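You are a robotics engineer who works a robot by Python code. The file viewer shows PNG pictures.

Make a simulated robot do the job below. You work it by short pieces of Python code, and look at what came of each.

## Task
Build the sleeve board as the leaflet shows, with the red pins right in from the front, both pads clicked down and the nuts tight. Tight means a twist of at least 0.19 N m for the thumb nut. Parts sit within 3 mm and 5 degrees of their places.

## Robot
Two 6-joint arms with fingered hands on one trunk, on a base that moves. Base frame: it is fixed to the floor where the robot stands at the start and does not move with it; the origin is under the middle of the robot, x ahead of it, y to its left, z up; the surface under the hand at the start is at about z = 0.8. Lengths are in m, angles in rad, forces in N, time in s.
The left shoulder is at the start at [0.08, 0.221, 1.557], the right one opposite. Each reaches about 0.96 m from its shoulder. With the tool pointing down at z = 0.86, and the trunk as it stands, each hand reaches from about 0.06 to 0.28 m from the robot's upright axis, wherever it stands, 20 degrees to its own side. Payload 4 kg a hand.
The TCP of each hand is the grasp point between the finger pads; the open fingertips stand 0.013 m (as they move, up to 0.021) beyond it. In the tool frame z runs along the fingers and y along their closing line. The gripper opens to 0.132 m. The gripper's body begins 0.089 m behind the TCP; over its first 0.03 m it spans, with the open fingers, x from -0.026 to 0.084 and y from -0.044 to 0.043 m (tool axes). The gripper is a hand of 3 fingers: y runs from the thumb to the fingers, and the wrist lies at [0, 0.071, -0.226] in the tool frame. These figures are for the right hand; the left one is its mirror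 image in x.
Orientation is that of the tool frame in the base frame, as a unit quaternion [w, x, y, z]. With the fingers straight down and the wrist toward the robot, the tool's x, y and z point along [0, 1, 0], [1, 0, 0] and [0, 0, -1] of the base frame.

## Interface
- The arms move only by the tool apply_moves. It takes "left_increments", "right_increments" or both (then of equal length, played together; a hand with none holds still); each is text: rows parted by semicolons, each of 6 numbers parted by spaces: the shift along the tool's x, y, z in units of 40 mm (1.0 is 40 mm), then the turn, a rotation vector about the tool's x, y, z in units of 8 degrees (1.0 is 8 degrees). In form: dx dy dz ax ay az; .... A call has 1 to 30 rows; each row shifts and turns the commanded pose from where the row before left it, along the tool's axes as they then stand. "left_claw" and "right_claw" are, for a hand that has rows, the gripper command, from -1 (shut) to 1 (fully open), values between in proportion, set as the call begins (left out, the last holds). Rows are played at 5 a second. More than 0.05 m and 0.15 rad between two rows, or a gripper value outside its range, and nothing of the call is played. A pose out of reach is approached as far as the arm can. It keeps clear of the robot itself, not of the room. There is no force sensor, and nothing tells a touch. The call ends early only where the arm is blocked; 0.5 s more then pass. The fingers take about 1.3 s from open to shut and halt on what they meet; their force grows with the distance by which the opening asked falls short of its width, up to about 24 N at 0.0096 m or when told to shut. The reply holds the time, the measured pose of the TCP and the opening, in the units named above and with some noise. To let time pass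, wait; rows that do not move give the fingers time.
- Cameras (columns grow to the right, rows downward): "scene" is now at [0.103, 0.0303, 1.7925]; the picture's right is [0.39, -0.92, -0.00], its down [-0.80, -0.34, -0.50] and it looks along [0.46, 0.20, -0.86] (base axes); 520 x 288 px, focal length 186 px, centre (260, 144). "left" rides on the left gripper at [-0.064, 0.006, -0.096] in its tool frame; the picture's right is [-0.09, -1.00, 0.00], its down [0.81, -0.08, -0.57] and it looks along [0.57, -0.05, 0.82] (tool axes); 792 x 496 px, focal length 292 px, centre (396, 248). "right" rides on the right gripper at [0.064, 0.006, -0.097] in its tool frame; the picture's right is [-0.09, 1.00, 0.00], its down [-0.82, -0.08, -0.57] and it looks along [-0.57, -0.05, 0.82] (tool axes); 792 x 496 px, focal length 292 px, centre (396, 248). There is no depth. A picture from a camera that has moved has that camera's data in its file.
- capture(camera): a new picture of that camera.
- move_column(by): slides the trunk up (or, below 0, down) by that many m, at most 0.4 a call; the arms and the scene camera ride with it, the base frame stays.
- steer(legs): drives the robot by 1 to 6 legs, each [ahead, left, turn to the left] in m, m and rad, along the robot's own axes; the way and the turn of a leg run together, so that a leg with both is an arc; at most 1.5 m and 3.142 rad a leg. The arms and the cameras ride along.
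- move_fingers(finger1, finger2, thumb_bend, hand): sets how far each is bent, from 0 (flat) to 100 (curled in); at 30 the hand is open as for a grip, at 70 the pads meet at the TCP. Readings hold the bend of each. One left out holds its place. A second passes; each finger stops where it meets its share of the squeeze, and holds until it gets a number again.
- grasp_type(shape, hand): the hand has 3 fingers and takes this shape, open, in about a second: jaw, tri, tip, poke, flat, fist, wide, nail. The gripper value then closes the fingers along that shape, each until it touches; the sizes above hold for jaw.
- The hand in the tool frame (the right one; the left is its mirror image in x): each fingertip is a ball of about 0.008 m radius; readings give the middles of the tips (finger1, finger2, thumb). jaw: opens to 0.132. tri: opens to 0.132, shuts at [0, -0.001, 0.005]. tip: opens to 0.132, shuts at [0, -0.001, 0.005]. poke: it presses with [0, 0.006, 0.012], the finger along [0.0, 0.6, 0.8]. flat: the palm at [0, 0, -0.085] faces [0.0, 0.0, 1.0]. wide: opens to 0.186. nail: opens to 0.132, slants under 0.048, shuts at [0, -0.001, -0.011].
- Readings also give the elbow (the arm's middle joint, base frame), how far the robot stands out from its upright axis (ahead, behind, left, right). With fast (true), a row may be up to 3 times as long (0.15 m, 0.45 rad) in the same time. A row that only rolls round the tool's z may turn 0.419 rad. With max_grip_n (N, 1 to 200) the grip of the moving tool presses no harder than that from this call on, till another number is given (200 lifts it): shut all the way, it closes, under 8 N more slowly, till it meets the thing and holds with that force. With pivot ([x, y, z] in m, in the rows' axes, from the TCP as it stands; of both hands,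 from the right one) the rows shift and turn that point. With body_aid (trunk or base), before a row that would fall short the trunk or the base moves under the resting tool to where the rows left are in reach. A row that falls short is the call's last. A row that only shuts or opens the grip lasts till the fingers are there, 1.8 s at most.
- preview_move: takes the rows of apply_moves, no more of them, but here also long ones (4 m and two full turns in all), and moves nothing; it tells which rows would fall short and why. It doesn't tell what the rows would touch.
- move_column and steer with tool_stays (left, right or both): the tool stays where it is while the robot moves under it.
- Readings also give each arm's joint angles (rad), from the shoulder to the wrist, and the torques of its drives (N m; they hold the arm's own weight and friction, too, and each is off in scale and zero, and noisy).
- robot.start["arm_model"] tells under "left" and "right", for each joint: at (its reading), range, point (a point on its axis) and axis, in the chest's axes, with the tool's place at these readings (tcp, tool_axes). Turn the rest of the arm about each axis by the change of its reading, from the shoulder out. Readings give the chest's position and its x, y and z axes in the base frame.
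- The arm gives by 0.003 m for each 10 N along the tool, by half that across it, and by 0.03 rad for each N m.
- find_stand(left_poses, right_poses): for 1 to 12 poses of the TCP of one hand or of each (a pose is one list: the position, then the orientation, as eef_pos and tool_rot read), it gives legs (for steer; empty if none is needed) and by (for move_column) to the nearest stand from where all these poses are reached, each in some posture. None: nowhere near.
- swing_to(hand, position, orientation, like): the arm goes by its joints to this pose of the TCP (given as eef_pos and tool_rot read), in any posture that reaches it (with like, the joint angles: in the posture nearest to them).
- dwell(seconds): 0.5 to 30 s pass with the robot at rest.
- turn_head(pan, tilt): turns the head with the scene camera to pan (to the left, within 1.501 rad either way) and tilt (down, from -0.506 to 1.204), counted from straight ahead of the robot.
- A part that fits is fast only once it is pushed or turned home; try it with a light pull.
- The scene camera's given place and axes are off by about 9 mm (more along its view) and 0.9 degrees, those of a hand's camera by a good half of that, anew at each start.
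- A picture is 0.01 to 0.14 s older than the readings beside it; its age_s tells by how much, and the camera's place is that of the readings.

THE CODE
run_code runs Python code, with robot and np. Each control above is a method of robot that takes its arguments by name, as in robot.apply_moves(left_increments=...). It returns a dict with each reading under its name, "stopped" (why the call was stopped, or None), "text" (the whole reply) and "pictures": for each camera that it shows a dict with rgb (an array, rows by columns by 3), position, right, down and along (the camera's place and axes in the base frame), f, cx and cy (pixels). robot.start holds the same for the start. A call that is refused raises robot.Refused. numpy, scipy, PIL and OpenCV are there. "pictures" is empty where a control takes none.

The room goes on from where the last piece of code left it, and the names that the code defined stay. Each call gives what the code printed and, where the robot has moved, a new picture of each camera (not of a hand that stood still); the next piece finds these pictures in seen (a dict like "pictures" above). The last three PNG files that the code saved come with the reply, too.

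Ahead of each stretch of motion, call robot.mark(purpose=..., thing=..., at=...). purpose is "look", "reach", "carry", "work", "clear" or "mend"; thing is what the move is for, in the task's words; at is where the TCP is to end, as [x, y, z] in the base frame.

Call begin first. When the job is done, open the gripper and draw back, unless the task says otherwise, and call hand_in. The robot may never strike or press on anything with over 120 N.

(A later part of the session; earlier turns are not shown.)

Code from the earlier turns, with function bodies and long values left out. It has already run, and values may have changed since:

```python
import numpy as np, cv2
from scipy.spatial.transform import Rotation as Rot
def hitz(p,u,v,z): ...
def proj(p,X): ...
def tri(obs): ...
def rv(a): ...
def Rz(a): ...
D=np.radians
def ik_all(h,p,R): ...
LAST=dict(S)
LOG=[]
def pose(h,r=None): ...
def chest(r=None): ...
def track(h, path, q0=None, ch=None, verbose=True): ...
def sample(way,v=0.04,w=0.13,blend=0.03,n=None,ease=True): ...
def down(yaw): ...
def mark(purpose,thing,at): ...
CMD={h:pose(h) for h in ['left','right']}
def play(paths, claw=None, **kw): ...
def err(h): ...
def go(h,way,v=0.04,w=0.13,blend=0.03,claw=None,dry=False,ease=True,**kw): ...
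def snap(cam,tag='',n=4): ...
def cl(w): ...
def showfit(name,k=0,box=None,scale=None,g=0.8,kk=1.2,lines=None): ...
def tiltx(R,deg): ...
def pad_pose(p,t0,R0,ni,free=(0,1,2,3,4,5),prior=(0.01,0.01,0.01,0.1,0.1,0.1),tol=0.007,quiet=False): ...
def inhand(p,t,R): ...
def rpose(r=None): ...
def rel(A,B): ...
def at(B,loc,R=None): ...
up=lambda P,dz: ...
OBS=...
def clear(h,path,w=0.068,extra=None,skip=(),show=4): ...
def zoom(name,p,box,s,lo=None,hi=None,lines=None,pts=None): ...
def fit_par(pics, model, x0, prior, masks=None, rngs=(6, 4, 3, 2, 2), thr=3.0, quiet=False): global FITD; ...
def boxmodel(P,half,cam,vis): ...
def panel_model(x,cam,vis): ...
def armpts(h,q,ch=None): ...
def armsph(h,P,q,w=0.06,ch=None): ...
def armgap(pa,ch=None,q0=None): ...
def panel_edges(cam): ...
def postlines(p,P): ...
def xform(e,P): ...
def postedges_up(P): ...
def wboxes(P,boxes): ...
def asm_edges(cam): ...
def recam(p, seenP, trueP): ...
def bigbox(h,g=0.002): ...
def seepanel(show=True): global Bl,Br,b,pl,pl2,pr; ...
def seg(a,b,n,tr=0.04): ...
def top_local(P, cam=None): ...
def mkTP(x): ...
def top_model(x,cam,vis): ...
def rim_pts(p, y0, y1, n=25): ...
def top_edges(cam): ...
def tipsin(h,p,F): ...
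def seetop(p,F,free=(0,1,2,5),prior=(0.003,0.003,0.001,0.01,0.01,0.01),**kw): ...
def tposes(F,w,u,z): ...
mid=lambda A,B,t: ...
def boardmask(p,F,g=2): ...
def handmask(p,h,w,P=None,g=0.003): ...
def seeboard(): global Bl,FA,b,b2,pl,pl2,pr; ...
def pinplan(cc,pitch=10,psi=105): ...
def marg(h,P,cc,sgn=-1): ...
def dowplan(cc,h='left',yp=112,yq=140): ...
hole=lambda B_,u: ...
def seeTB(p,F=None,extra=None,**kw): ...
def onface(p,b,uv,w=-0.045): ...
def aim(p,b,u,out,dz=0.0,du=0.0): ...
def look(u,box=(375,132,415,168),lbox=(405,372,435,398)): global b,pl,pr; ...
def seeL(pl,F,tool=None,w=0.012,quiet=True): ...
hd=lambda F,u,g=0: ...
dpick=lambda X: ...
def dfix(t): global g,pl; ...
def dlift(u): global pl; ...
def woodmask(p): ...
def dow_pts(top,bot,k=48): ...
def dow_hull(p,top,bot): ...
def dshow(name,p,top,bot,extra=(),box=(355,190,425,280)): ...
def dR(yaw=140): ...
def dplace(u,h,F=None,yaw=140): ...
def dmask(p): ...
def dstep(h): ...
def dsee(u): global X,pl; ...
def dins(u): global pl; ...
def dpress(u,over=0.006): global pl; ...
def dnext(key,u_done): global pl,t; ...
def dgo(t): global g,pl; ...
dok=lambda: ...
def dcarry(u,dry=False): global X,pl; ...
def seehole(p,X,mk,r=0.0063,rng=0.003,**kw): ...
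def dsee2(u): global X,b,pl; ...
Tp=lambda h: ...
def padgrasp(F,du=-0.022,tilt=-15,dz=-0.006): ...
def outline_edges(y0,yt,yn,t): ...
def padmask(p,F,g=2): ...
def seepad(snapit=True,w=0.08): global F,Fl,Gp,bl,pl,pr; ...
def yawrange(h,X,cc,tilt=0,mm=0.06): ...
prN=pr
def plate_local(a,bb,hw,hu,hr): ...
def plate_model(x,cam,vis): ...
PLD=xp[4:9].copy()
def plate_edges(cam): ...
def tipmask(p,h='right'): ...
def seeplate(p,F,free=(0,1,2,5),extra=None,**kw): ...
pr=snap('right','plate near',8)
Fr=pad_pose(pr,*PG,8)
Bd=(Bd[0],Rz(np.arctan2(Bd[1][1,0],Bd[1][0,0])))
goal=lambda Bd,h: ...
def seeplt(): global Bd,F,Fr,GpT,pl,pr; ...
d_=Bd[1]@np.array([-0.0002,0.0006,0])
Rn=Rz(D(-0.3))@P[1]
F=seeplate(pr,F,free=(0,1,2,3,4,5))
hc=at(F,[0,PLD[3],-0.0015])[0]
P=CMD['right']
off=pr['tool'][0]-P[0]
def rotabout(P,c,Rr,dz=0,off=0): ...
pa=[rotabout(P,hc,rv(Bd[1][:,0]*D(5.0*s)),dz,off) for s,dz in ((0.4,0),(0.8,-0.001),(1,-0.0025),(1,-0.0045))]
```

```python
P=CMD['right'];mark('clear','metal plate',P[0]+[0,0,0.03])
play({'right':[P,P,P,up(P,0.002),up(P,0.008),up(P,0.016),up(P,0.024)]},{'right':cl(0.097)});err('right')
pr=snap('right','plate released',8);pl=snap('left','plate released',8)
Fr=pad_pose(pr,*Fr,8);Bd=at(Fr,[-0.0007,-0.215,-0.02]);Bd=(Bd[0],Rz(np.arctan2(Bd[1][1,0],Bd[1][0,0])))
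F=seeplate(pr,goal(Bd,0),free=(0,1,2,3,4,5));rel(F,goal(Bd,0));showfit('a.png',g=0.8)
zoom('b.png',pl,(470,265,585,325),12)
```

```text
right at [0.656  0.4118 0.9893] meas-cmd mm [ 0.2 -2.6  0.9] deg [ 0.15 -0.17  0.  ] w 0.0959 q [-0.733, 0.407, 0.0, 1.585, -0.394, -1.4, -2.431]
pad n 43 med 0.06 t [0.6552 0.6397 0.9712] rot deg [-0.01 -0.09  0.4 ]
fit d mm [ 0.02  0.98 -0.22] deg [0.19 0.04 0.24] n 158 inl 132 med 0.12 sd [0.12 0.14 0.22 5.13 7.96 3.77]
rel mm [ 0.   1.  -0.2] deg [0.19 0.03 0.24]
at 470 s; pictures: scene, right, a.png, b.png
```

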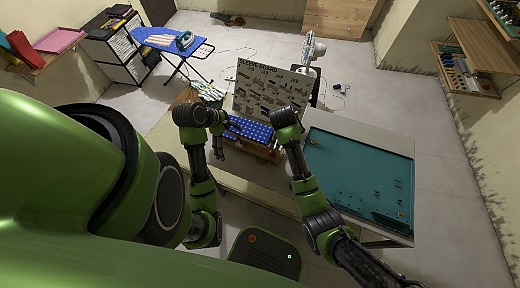

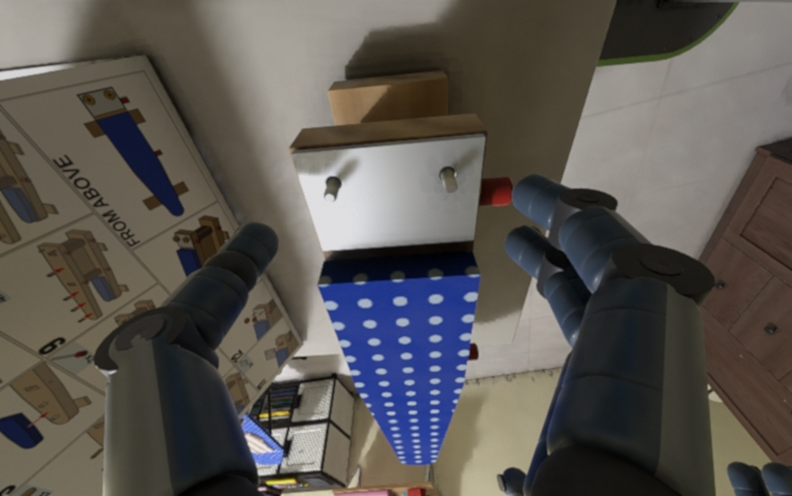

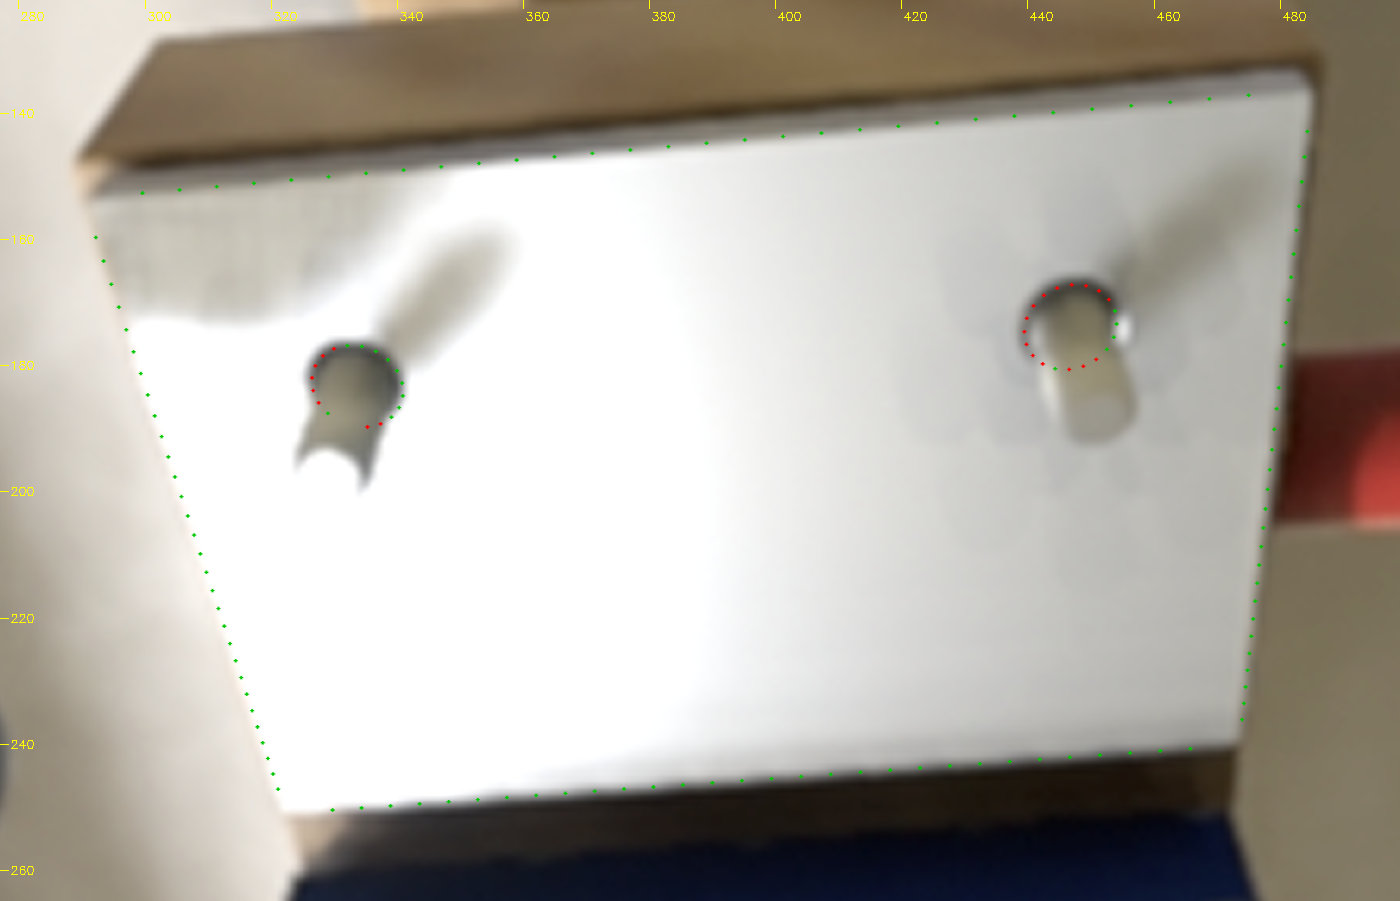

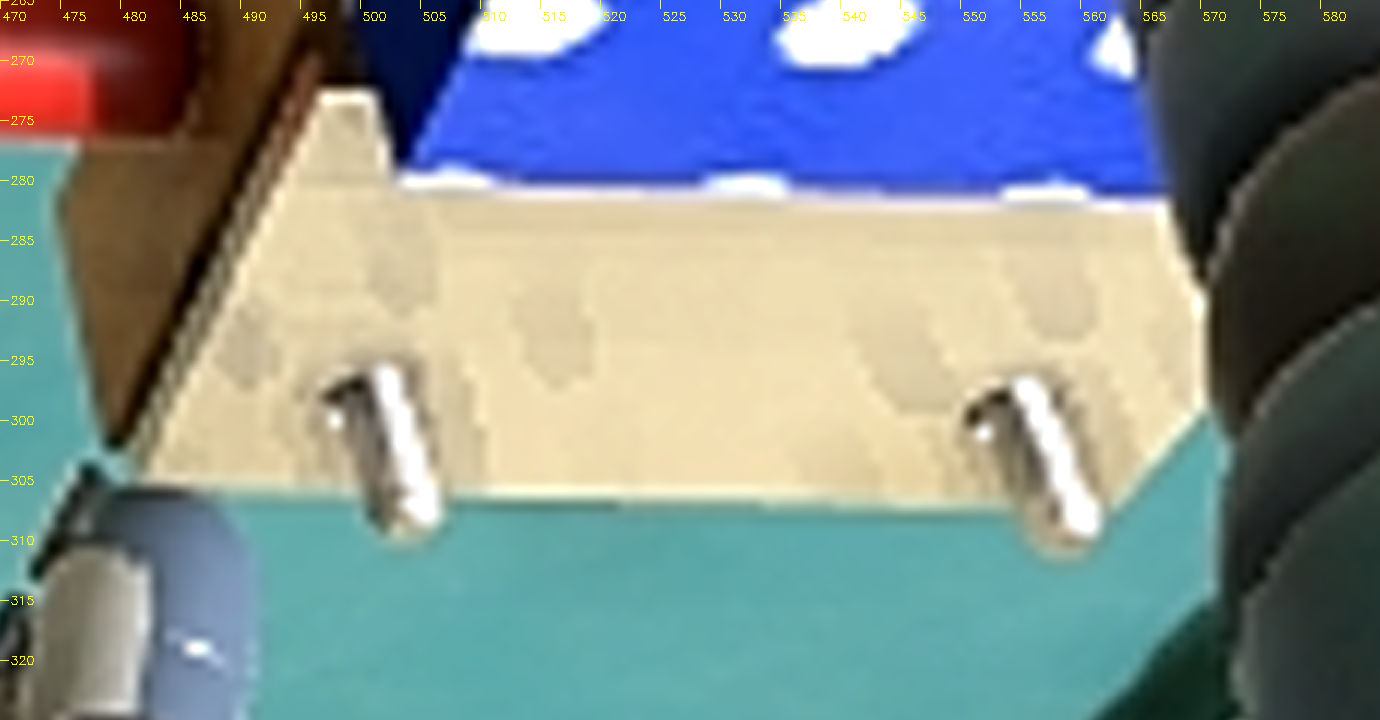

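```python
import inspect
ps=snap('scene','n0',4); pr=snap('right','n0',4); pl=snap('left','n0',4)
from PIL import Image
Image.fromarray(np.uint8(np.clip(ps['rgb'],0,255))).resize((1560,864),Image.LANCZOS).save('s.png')
Image.fromarray(np.uint8(np.clip(pr['rgb'],0,255))).resize((1584,992),Image.LANCZOS).save('r.png')
Image.fromarray(np.uint8(np.clip(pl['rgb'],0,255))).resize((1584,992),Image.LANCZOS).save('l.png')
print(OBS.keys() if hasattr(OBS,'keys') else OBS)
```

```text
dict_keys(['table', 'tray', 'leaflet', 'base', 'spad', 'f1', 'f2', 'post0', 'ten0', 'post1', 'ten1', 'h0', 'h1', 'top', 'studs', 'panel', 'h2', 'h3', 'bpad'])
at 470 s; pictures: s.png, r.png, l.png
```

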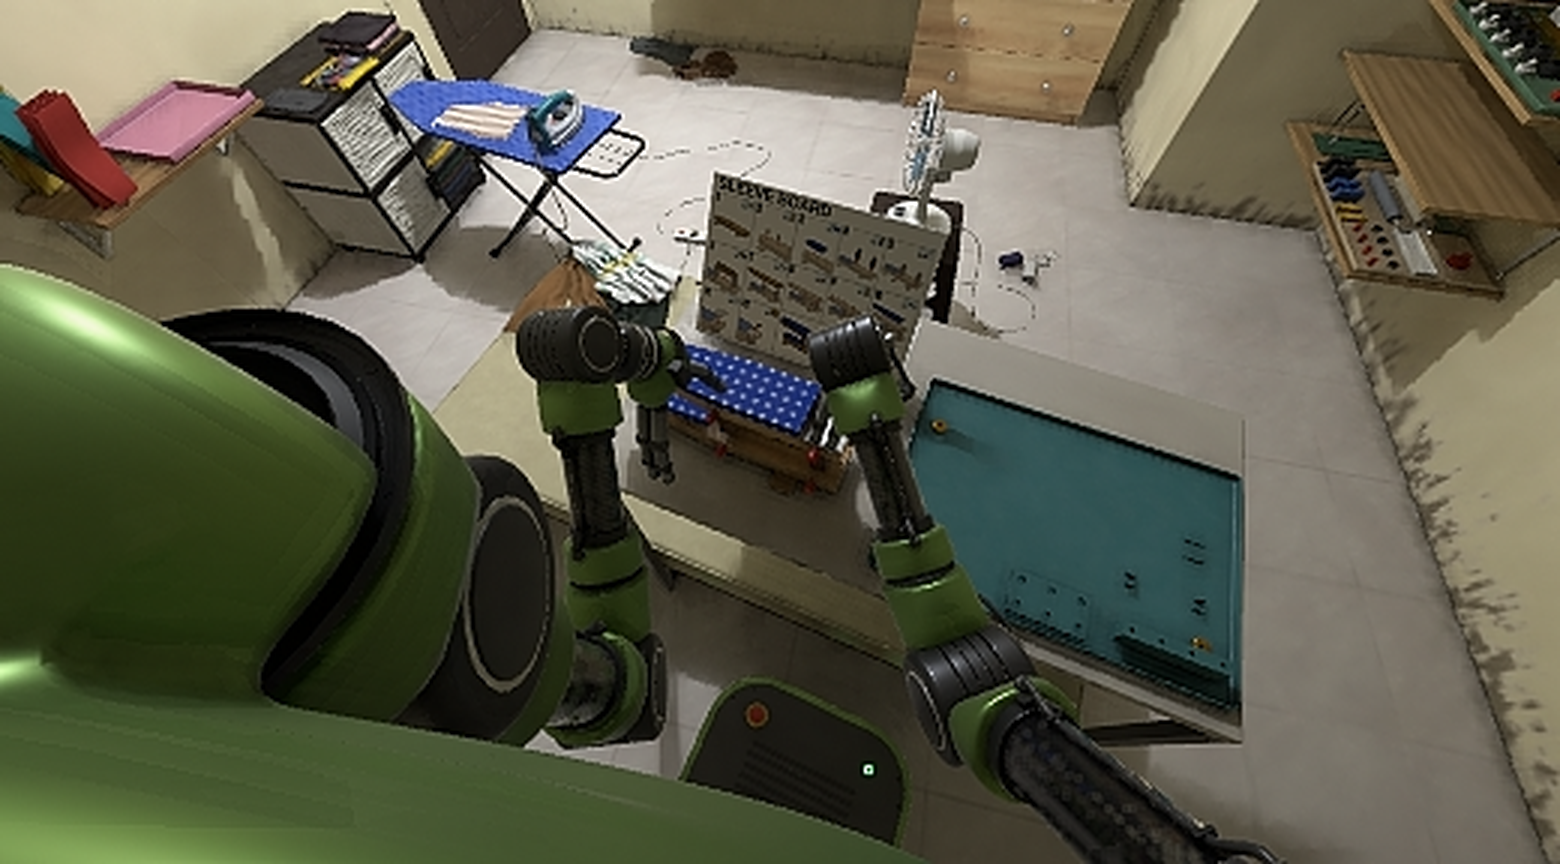

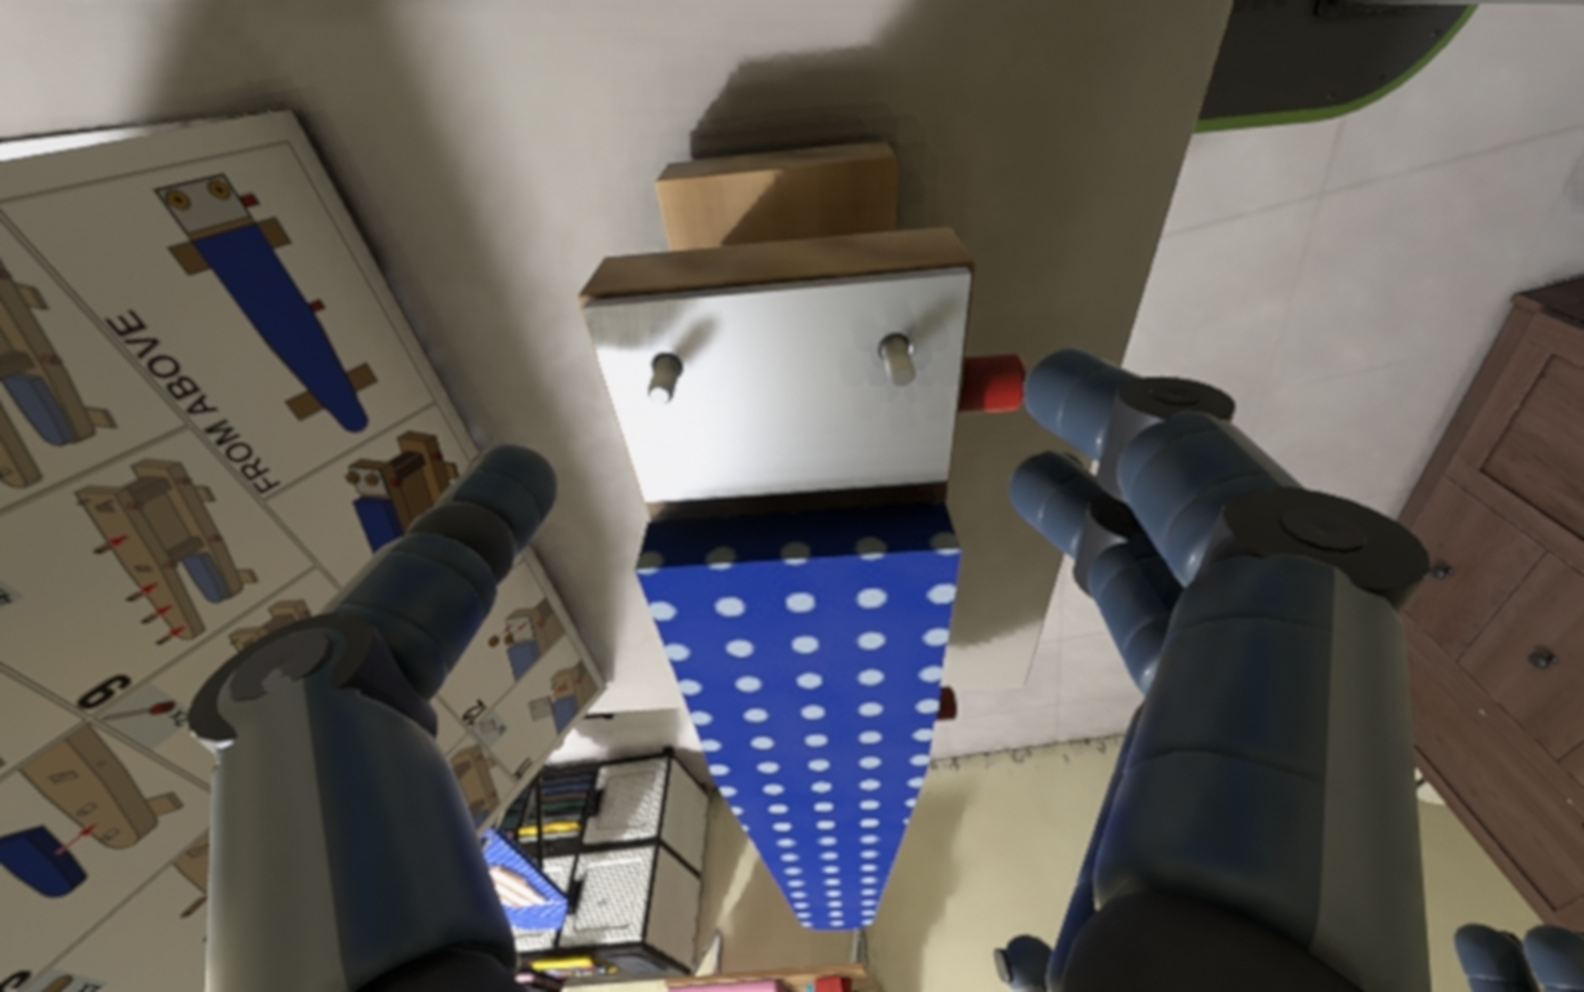

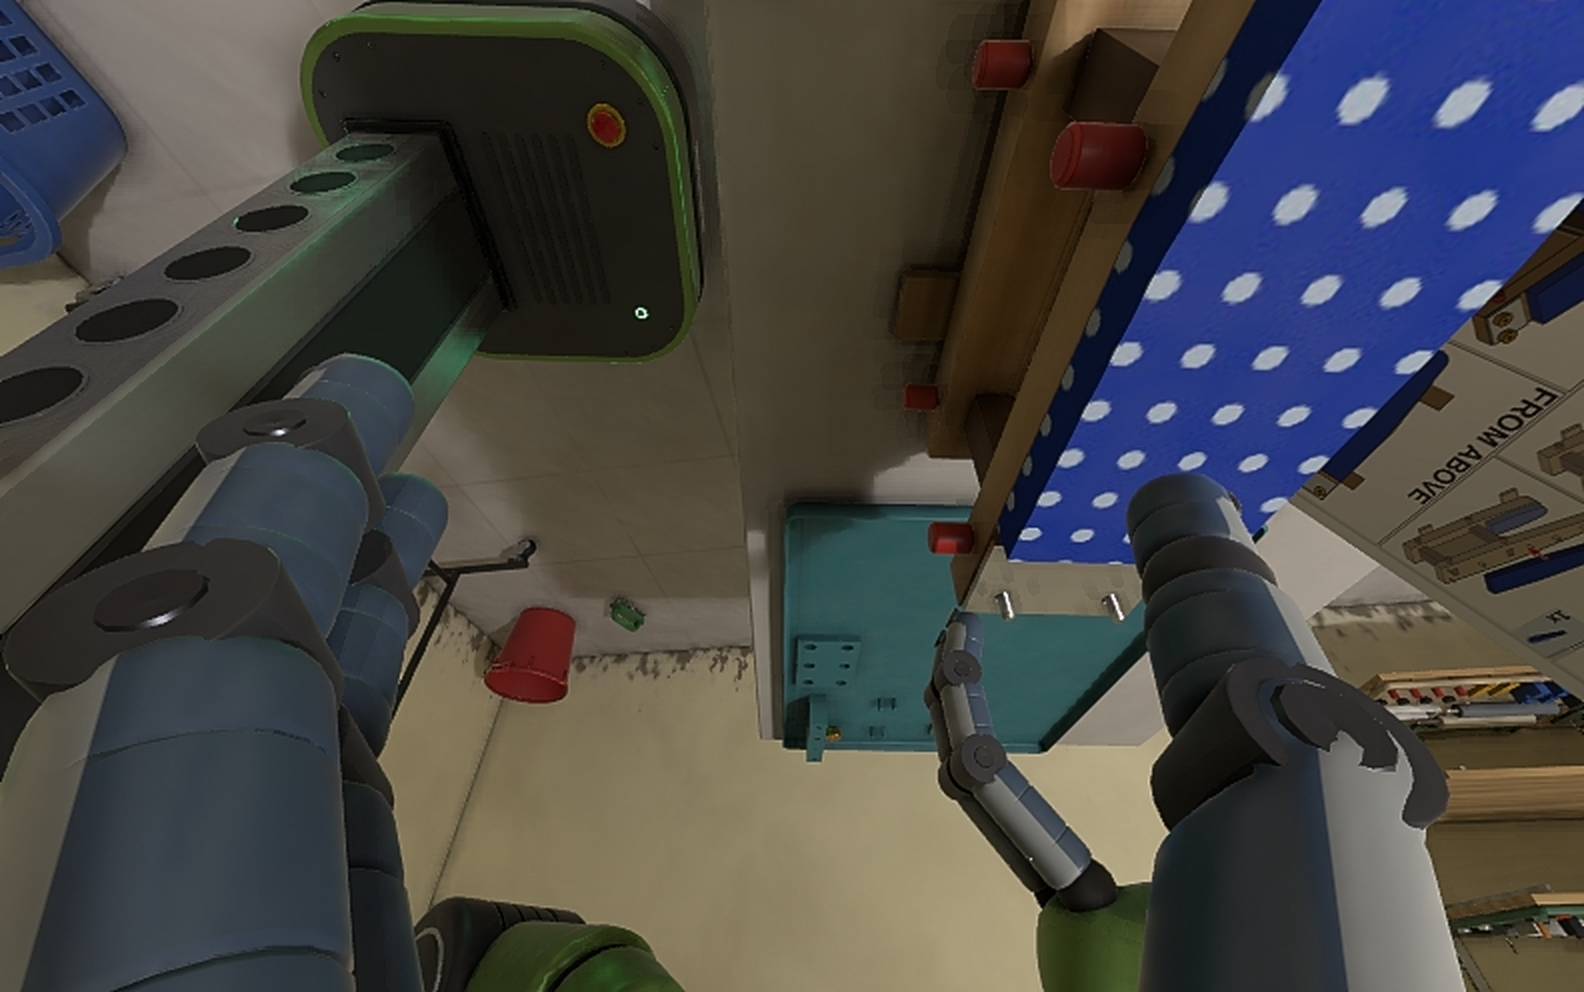

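```python
am=robot.start['arm_model']['right']
print(am)
print(chest(),rpose())
print(hitz(prN,318.7,66,0.816), prN['position'])
zoom('z.png',prN,(290,40,350,90),16)
```

```text
{'at': [-0.45623, 0.75765, 0.0, 0.63827, 0.3187, -2.01935, 0.50213], 'range': [[-1.8675, 1.8675], [-1.15192, 2.16421], [0.0, 0.0], [0.03491, 2.56563], [-2.86234, 2.86234], [-2.00713, 2.00713], [-3.00197, 3.00197]], 'point': [[0.075, -0.2221, 0.1038], [0.0753, -0.222, 0.0002], [0.1449, -0.1879, -0.0813], [0.3321, -0.0962, -0.2453], [0.4231, -0.0516, -0.3014], [0.6288, 0.0493, -0.3411], [0.5841, 0.0494, -0.395]], 'axis': [[0.003, 0.0008, -1.0], [0.4405, -0.8977, 0.0006], [0.0, 0.0, 0.0], [0.4405, -0.8977, 0.0006], [0.8846, 0.4339, -0.171], [0.3703, -0.8763, -0.3081], [-0.639, 0.0004, -0.7692]], 'slides': [False, False, False, False, False, False, False], 'tcp': [0.5592, 0.0495, -0.5671], 'tool_axes': [[-0.0001, 1.0, 0.0006], [1.0, 0.0001, 0.0049], [0.0049, 0.0006, -1.0]]}
(array([0.1265, 0.2661, 1.4389]), array([[ 1.    , -0.0076,  0.0019],
       [ 0.0076,  1.    ,  0.0011],
       [-0.0019, -0.0011,  1.    ]])) (array([0.1216, 0.2658, 0.    ]), array([[ 0.9999, -0.011 ,  0.    ],
       [ 0.011 ,  0.9999,  0.    ],
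       [ 0.    ,  0.    ,  1.    ]]))
[0.809  0.2593 0.816 ] [0.7426 0.2499 1.1104]
at 470 s; pictures: z.png
```

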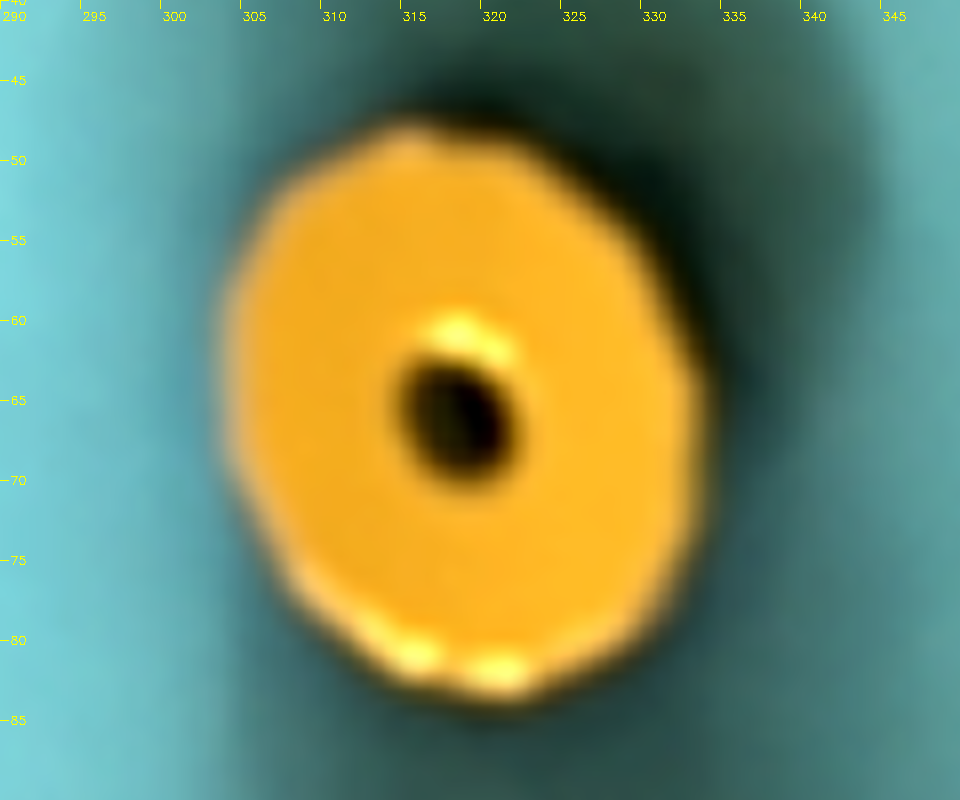

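```python
print(hitz(ps,312.7,142.3,0.816))
Fr=pad_pose(pr,*Fr,8); Bd=at(Fr,[-0.0007,-0.215,-0.02])
print(Bd[0],np.degrees(Rot.from_matrix(Bd[1]).as_rotvec()))
c0=chest()[0]
def yr2(h,X,cc,tilt=0,mm=0.05):
    out=[];prev=None
    for y in np.arange(-20,340,3):
        s=[(q,g) for q,g in ik_all(h,X-cc,tiltx(down(y),tilt)) if q[3]>0.3 and q[5]<-0.1 and g>mm]
        if s:
            if prev is None or abs(s[0][0][6]-prev)>1: out.append([y,y])
            out[-1][1]=y;prev=s[0][0][6]
        else: prev=None
    return [(int(a),int(b)) for a,b in out]
for z in (1.44,1.48,1.52,1.55,1.585):
    cc=np.r_[c0[:2],z]
    print(z,'front',yr2('right',np.array([0.629,0.402,0.972]),cc),'back',yr2('right',np.array([0.683,0.402,0.972]),cc),'A',yr2('right',np.array([0.809,0.259,0.818]),cc),'B',yr2('right',np.array([0.61,-0.18,0.818]),cc))
```

```text
[0.8062 0.2397 0.816 ]
pad n 43 med 0.06 t [0.6552 0.6397 0.9712] rot deg [-0.01 -0.09  0.4 ]
[0.6561 0.4247 0.9512] [-0.0111 -0.0937  0.4036]
1.44 front [(121, 208), (232, 319)] back [(109, 205), (229, 325)] A [(151, 193), (208, 247)] B [(28, 142), (160, 274)]
1.48 front [(112, 208), (232, 328)] back [(-20, -17), (88, 205), (226, 337)] A [] B [(1, 142), (160, 301)]
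1.52 front [(-20, -20), (100, 211), (229, 337)] back [(-20, -20), (91, 208), (226, 337)] A [] B [(-20, 145), (160, 337)]
1.55 front [(-20, 211), (229, 337)] back [(109, 208), (226, 325)] A [] B [(25, 145), (157, 277)]
1.585 front [(-20, -8), (88, 211), (229, 337)] back [(124, 208), (226, 307)] A [] B [(61, 145), (157, 244)]
at 470 s; pictures: none, as the robot has not moved
```

```python
def prof(X,cc,ys):
    o=[]
    for y in ys:
        s=[(q,g) for q,g in ik_all('right',X-cc,down(y)) if q[3]>0 and q[5]<0]
        o.append(s[0][0] if s else np.full(7,np.nan))
    return np.array(o)
ys=np.arange(210,-131,-5)
for nm,X in (('front',np.array([0.629,0.402,0.968])),('back',np.array([0.683,0.402,0.968]))):
  for z in (1.48,1.50,1.52,1.53,1.54,1.55,1.56,1.57,1.585):
    Q=prof(X,np.r_[c0[:2],z],ys)
    print(nm,z,'min elbow %.2f'%np.nanmin(Q[:,3]),'min J6 %.2f'%np.nanmin(Q[:,5]),'at',ys[np.nanargmin(Q[:,5])],'nan',np.isnan(Q[:,0]).sum())
Q=prof(np.array([0.629,0.402,0.968]),np.r_[c0[:2],1.55],ys)
for y,q in zip(ys[::3],Q[::3]): print(y,q.round(2))
print(max(rpose(r)[0][0] for r in LOG if 'robot x, y, heading' in r))
```

```text
front 1.48 min elbow 0.80 min J6 -2.26 at 40 nan 0
front 1.5 min elbow 0.71 min J6 -2.19 at 40 nan 0
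front 1.52 min elbow 0.59 min J6 -2.10 at 40 nan 0
front 1.53 min elbow 0.52 min J6 -2.05 at 40 nan 0
front 1.54 min elbow 0.41 min J6 -1.99 at 20 nan 0
front 1.55 min elbow 0.30 min J6 -1.92 at 10 nan 5
front 1.56 min elbow 0.32 min J6 -1.86 at 0 nan 11
front 1.57 min elbow 0.34 min J6 -1.79 at -5 nan 15
front 1.585 min elbow 0.26 min J6 -1.69 at -15 nan 19
back 1.48 min elbow 0.29 min J6 -1.96 at -5 nan 12
back 1.5 min elbow 0.36 min J6 -1.86 at -15 nan 18
back 1.52 min elbow 0.33 min J6 -1.75 at -25 nan 22
back 1.53 min elbow 0.33 min J6 -1.69 at -30 nan 24
back 1.54 min elbow 0.32 min J6 -1.63 at -35 nan 26
back 1.55 min elbow 0.31 min J6 -1.57 at -40 nan 28
back 1.56 min elbow 0.31 min J6 -1.51 at -45 nan 30
back 1.57 min elbow 0.30 min J6 -1.44 at -50 nan 32
back 1.585 min elbow 0.39 min J6 -1.34 at -55 nan 36
210 [-0.72  0.29  0.    1.37 -0.15 -0.97 -2.9 ]
195 [-0.76  0.31  0.    1.34 -0.36 -1.04 -2.56]
180 [-0.79  0.34  0.    1.29 -0.52 -1.15 -2.26]
165 [-0.81  0.38  0.    1.23 -0.63 -1.29 -1.99]
150 [-0.82  0.44  0.    1.14 -0.69 -1.43 -1.75]
135 [-0.82  0.5   0.    1.04 -0.7  -1.57 -1.52]
120 [-0.82  0.57  0.    0.93 -0.67 -1.7  -1.3 ]
105 [-0.81  0.64  0.    0.8  -0.6  -1.81 -1.06]
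90 [-0.79  0.72  0.    0.67 -0.5  -1.88 -0.82]
75 [-0.76  0.79  0.    0.52 -0.37 -1.92 -0.56]
60 [-0.74  0.87  0.    0.37 -0.21 -1.91 -0.31]
45 [nan nan nan nan nan nan nan]
30 [nan nan nan nan nan nan nan]
15 [-0.65  0.85  0.    0.42  0.26 -1.92  0.39]
0 [-0.62  0.77  0.    0.57  0.41 -1.91  0.65]
-15 [-0.6   0.69  0.    0.71  0.54 -1.86  0.9 ]
-30 [-0.58  0.62  0.    0.84  0.63 -1.78  1.14]
-45 [-0.57  0.55  0.    0.96  0.69 -1.66  1.37]
-60 [-0.57  0.48  0.    1.07  0.7  -1.53  1.6 ]
-75 [-0.58  0.42  0.    1.17  0.67 -1.39  1.83]
-90 [-0.59  0.37  0.    1.25  0.6  -1.24  2.07]
-105 [-0.62  0.33  0.    1.31  0.48 -1.11  2.35]
-120 [-0.65  0.3   0.    1.35  0.3  -1.01  2.67]
0.12672287722357287
at 470 s; pictures: none, as the robot has not moved
```

```python
NA=np.array([0.808,0.2585,0.816])
Rg=down(176)
P1=(np.array([0.70,0.36,0.995]),down(179))
P2=(np.array([0.800,0.262,0.91]),Rg)
P3=(np.array([0.806,0.2585,0.858]),Rg)
way=[P1,P2,P3]
path=sample([CMD['right']]+way,0.04,0.13,0.04)
track('right',path);clear('right',path,w=0.096);clear('right',path,w=0.046)
print(CMD['right'][0],len(path))
```

```text
right n 9 unreach 0 min margin 0.42 max jump 0.13 end [-0.38  0.58  0.    0.92 -0.38 -0.88 -2.53]
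clear [('studs', 9, 1.0, 5), ('leaflet', 18, 4.0, 12), ('tray', 22, 8.0, 0), ('top', 25, 1.5, 5)]
clear [('studs', 7, 0.0, 0), ('tray', 22, 8.0, 0), ('top', 25, 0.0, 0), ('ten0', 28, 0.0, 5)]
[0.6557 0.4144 0.9884] 9
at 470 s; pictures: none, as the robot has not moved
```

```python
mark('reach','thumb nut',[0.808,0.2585,0.818])
P1=(np.array([0.685,0.355,1.003]),down(179))
P2=(np.array([0.795,0.262,0.915]),Rg)
go('right',[P1,P2,P3],v=0.04,blend=0.04,claw=cl(0.048))
pr=snap('right','nutA above',4)
print(proj(pr,NA))
u,v=proj(pr,NA).astype(int)
zoom('z.png',pr,(u-60,v-55,u+60,v+55),8)
```

```text
right n 9 unreach 0 min margin 0.41 max jump 0.14 end [-0.38  0.58  0.    0.92 -0.38 -0.88 -2.53]
right at [0.8042 0.2572 0.8583] meas-cmd mm [-1.8 -1.3  0.3] deg [-0.09 -0.07  0.02] w 0.0471 q [-0.382, 0.552, 0.0, 0.97, -0.372, -0.909, -2.545]
[385.9252 197.0129]
at 473 s; pictures: scene, right, z.png
```

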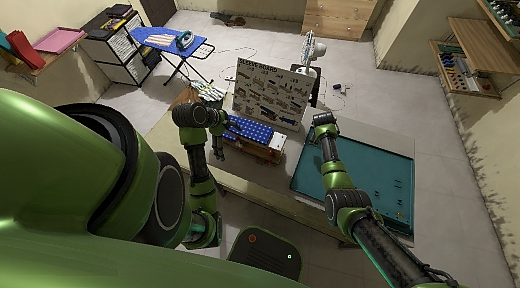

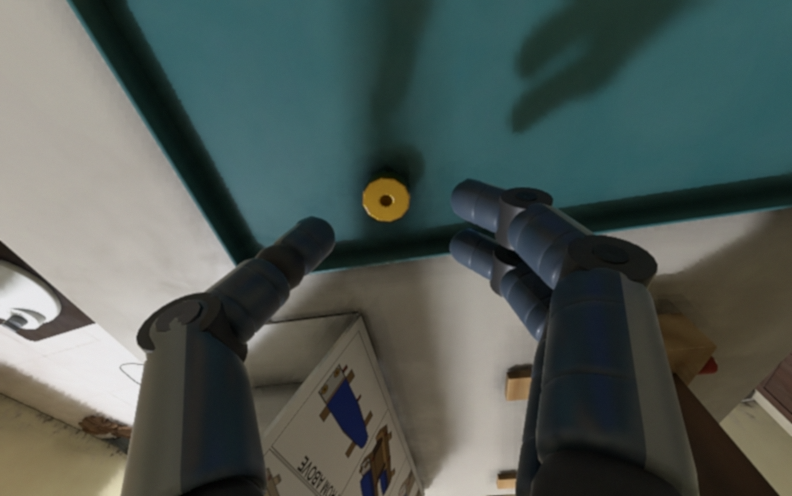

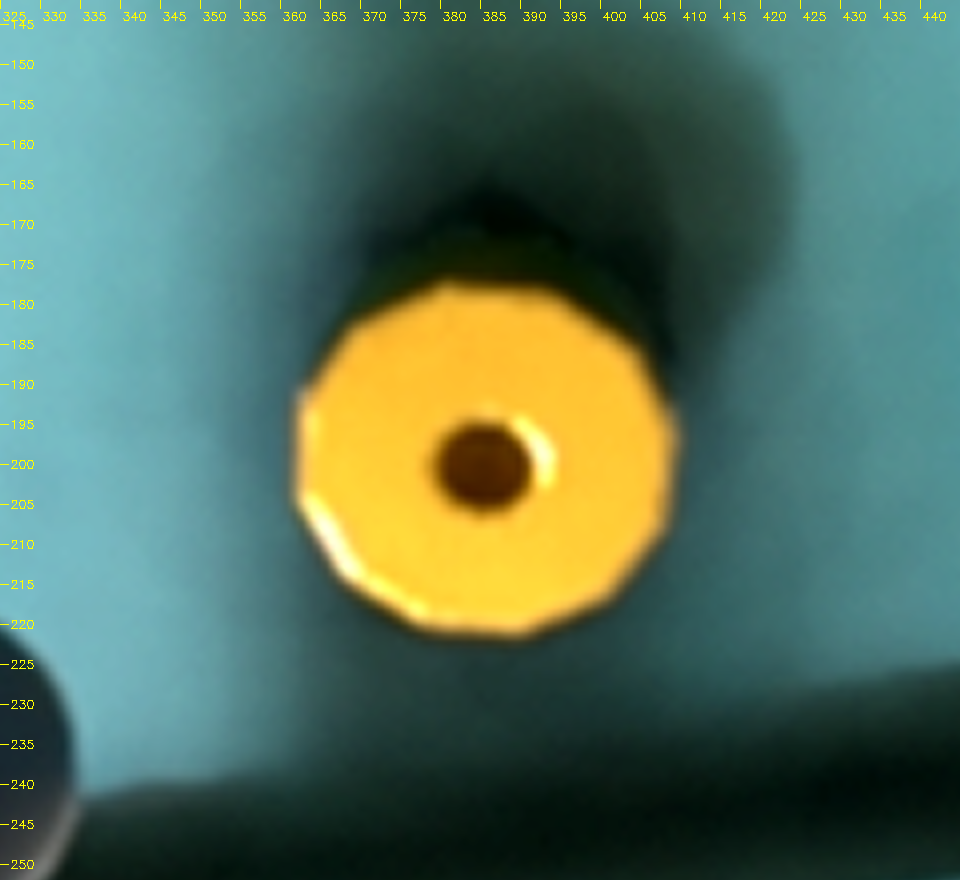

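```python
from scipy.ndimage import map_coordinates
from scipy.optimize import least_squares
def nutedge(p,C,rr=(0.009,0.017),n=72,chan=None):
    a=p['rgb'].astype(float); g=a[...,0]-a[...,2] if chan is None else chan(a)
    out=[]
    for t in np.linspace(0,2*np.pi,n,endpoint=False):
        r=np.linspace(rr[0],rr[1],81);X=C+np.c_[r*np.cos(t),r*np.sin(t),0*r];uv=proj(p,X)
        s=map_coordinates(g,[uv[:,1],uv[:,0]],order=1)
        hi=np.median(s[:15]);lo=np.median(s[-15:]);th=(hi+lo)/2
        k=np.where((s[:-1]>=th)&(s[1:]<th))[0]
        if len(k) and hi-lo>25:
            k=k[0];f=(s[k]-th)/(s[k]-s[k+1]);out.append(X[k]+(X[k+1]-X[k])*f)
    return np.array(out)
def polyfit12(E,C):
    best=None
    for a0 in np.radians([0,8,16,24]):
        def res(x):
            d=E[:,:2]-x[:2];t=np.arctan2(d[:,1],d[:,0])-x[3];t=(t+np.pi/12)%(np.pi/6)-np.pi/12
            return (np.hypot(*d.T)*np.cos(t)-x[2])*1e3
        s=least_squares(res,[C[0],C[1],0.0127,a0],loss='soft_l1',f_scale=0.15,x_scale=[1e-3,1e-3,1e-3,0.1])
        if best is None or s.cost<best.cost: best=s
    x=best.x;return x[:2],x[2],np.degrees(x[3])%30,np.median(np.abs(best.fun))
print(tri([(pr,385.5,200.3),(prN,318.7,66)]))
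for z in (0.814,0.816,0.818):
    C=hitz(pr,385.5,200.3,z);E=nutedge(pr,C);print(z,C,len(E),polyfit12(E,C))
    C=hitz(prN,318.7,66,z);E=nutedge(prN,C);print('  N',C,len(E),polyfit12(E,C))
print(pr['tool'][0],pose('right')[0]); print(LAST['right_fingertips'])
a=pr['rgb'].astype(np.float32)
zoom('z.png',pr,(350,155,420,230),12,lo=0,hi=60)
```

```text
(array([0.8084, 0.2592, 0.8185]), [array([-0.1,  0.1]), array([ 0.1, -0. ])])
0.814 [0.8088 0.2613 0.814 ] 72 (array([0.8087, 0.2613]), np.float64(0.012608533144853943), np.float64(16.859501215308367), np.float64(0.09690122181215105))
  N [0.8094 0.2594 0.814 ] 72 (array([0.8093, 0.2596]), np.float64(0.01259651631924117), np.float64(16.726657372166937), np.float64(0.10007284000728388))
0.816 [0.8086 0.2603 0.816 ] 72 (array([0.8085, 0.2603]), np.float64(0.012435293511280988), np.float64(16.86926458787307), np.float64(0.09537580115830893))
  N [0.809  0.2593 0.816 ] 72 (array([0.8088, 0.2595]), np.float64(0.012514482549585702), np.float64(16.723535374506174), np.float64(0.09849738979322409))
0.818 [0.8083 0.2594 0.818 ] 72 (array([0.8083, 0.2594]), np.float64(0.012262255338534537), np.float64(16.888674751116472), np.float64(0.09257040044735684))
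  N [0.8085 0.2592 0.818 ] 72 (array([0.8084, 0.2595]), np.float64(0.012432500726615411), np.float64(16.723520007364), np.float64(0.09849156805317918))
[0.8046 0.257  0.8586] [0.8042 0.2572 0.8583]
[[0.0112, 0.0317, 0.0062], [-0.0119, 0.0318, 0.0057], [0.0001, -0.0328, 0.0036]]
at 473 s; pictures: z.png
```

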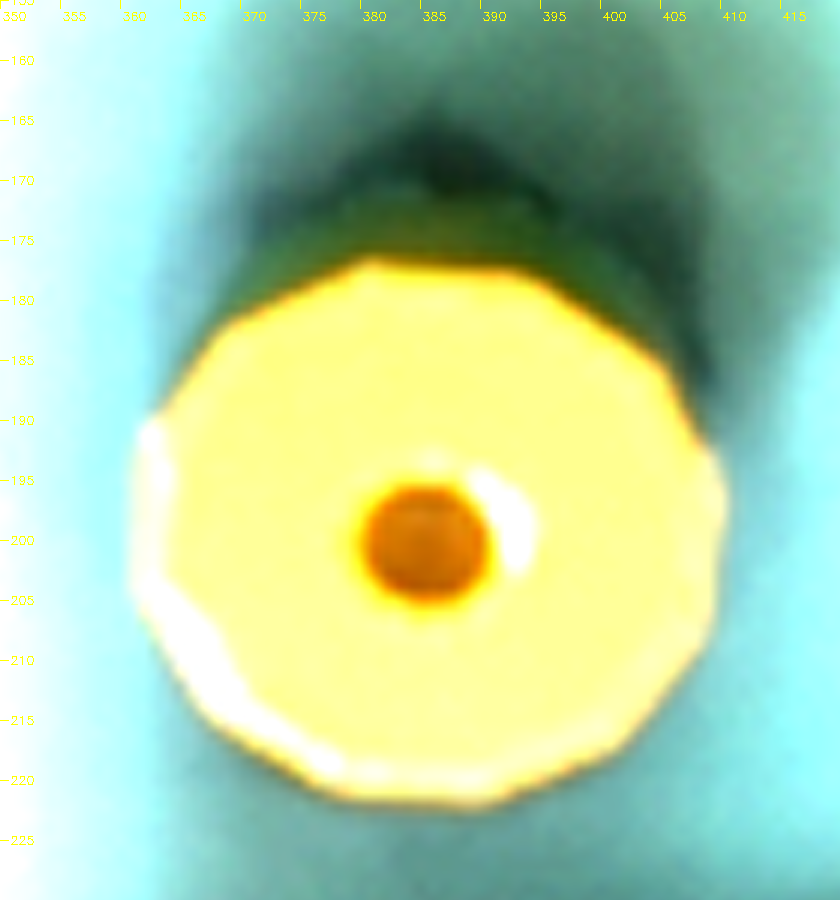

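```python
NA=np.array([0.8087,0.2607,0.815])
Rg=tiltx(down(167),-2)
tgt=np.array([NA[0],NA[1],0.8175])-Rg@np.array([0,0.001,0])+[0.0012,0.0008,0]
way=[(tgt+[0,0,0.016],Rg),(tgt,Rg)]
go('right',way,v=0.015,w=0.08,blend=0.01)
pr=snap('right','nutA down',4)
print(LAST['right_fingertips'],LAST['right_joint torques'])
C=hitz(pr,*proj(pr,NA),0.815);E=nutedge(pr,C,rr=(0.009,0.016));f=polyfit12(E,C);print(len(E),f)
Pt=pr['tool'];print('in tool',Pt[1].T@(np.r_[f[0],0.815]-Pt[0]))
u,v=proj(pr,NA).astype(int)
zoom('z.png',pr,(u-110,v-75,u+110,v+75),5,lo=0,hi=200)
```

```text
right n 5 unreach 0 min margin 0.51 max jump 0.12 end [-0.39  0.72  0.    0.55 -0.54 -0.78 -2.22]
right at [0.8125 0.2605 0.82  ] meas-cmd mm [ 1.6 -0.8  2.5] deg [ 0.19 -0.11  0.17] w 0.0466 q [-0.393, 0.689, 0.0, 0.62, -0.52, -0.81, -2.246]
[[0.0112, 0.0317, 0.0062], [-0.0119, 0.0318, 0.0057], [0.0006, -0.0318, 0.0038]] [2.21, 24.85, 0.0, 8.42, -0.47, 0.47, 0.32]
72 (array([0.8101, 0.2604]), np.float64(0.012528509505291042), np.float64(15.98211429882187), np.float64(0.05056258644893421))
in tool [0.0005 0.002  0.0051]
at 474 s; pictures: scene, right, z.png
```

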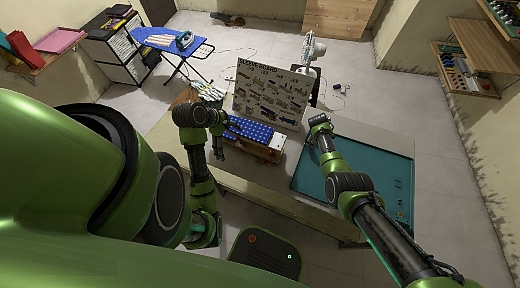

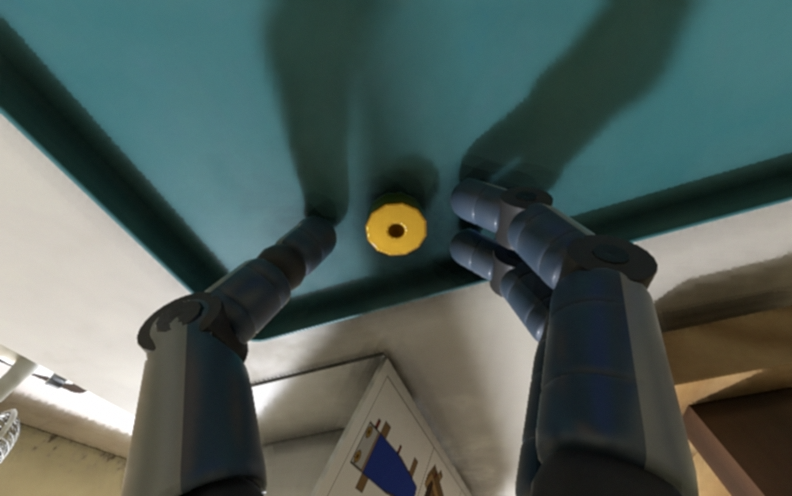

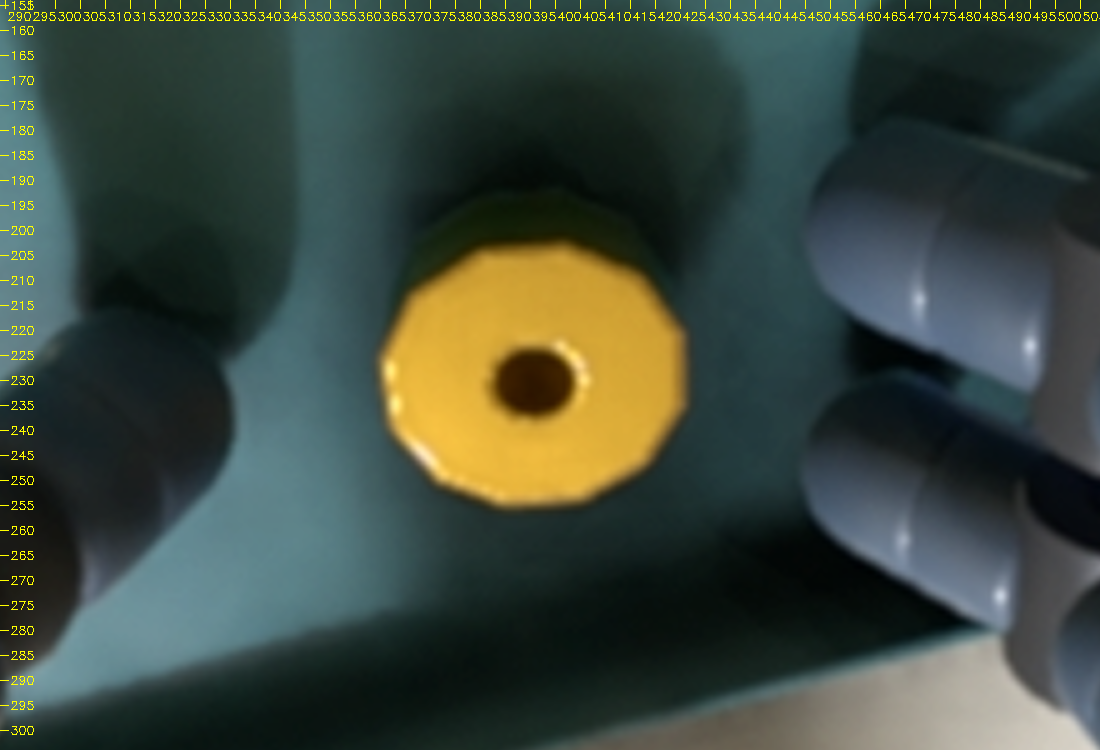

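```python
def nutlines(c,zt,hh,a0,R=0.013,Rn=np.eye(3)):
    t=np.radians(a0+15+30*np.arange(13));top=np.c_[R*np.cos(t),R*np.sin(t),0*t];C=np.r_[c[:2],zt]
    return [C+top@Rn.T,C+(top-[0,0,hh])@Rn.T]
ls=[]
for hh in (0.008,0.010,0.012): ls.append(proj(pr,nutlines(f[0],0.815,hh,f[2])[1][6:12]))
ls.append(proj(pr,nutlines(f[0],0.815,0.01,f[2])[0]))
zoom('z.png',pr,(360,180,430,260),12,lo=0,hi=50,lines=ls)
zoom('z2.png',pr,(360,180,430,260),12,lo=0,hi=50)
print([l.round(1)[2:4] for l in ls[:3]])
print(pr['rgb'][184:206,392:400].mean(1).round())
```

```text
[array([[385. , 195. ],
       [371.9, 203.5]]), array([[384.9, 193. ],
       [372. , 201.3]]), array([[384.9, 191. ],
       [372.1, 199.2]])]
[[  8.  16.  12.]
 [  7.  14.  11.]
 [  6.  13.  10.]
 [  5.  12.   8.]
 [  4.  11.   8.]
 [  4.  10.   7.]
 [  4.  10.   6.]
 [  5.  11.   6.]
 [  8.  14.   8.]
 [ 11.  18.   9.]
 [ 11.  19.   7.]
 [ 11.  18.   4.]
 [ 11.  19.   4.]
 [ 12.  21.   5.]
 [ 14.  22.   6.]
 [ 17.  24.   6.]
 [ 19.  25.   6.]
 [ 22.  24.   1.]
 [ 36.  29.   0.]
 [ 72.  54.  10.]
 [110.  83.  24.]
 [135. 103.  33.]]
at 474 s; pictures: z.png, z2.png
```

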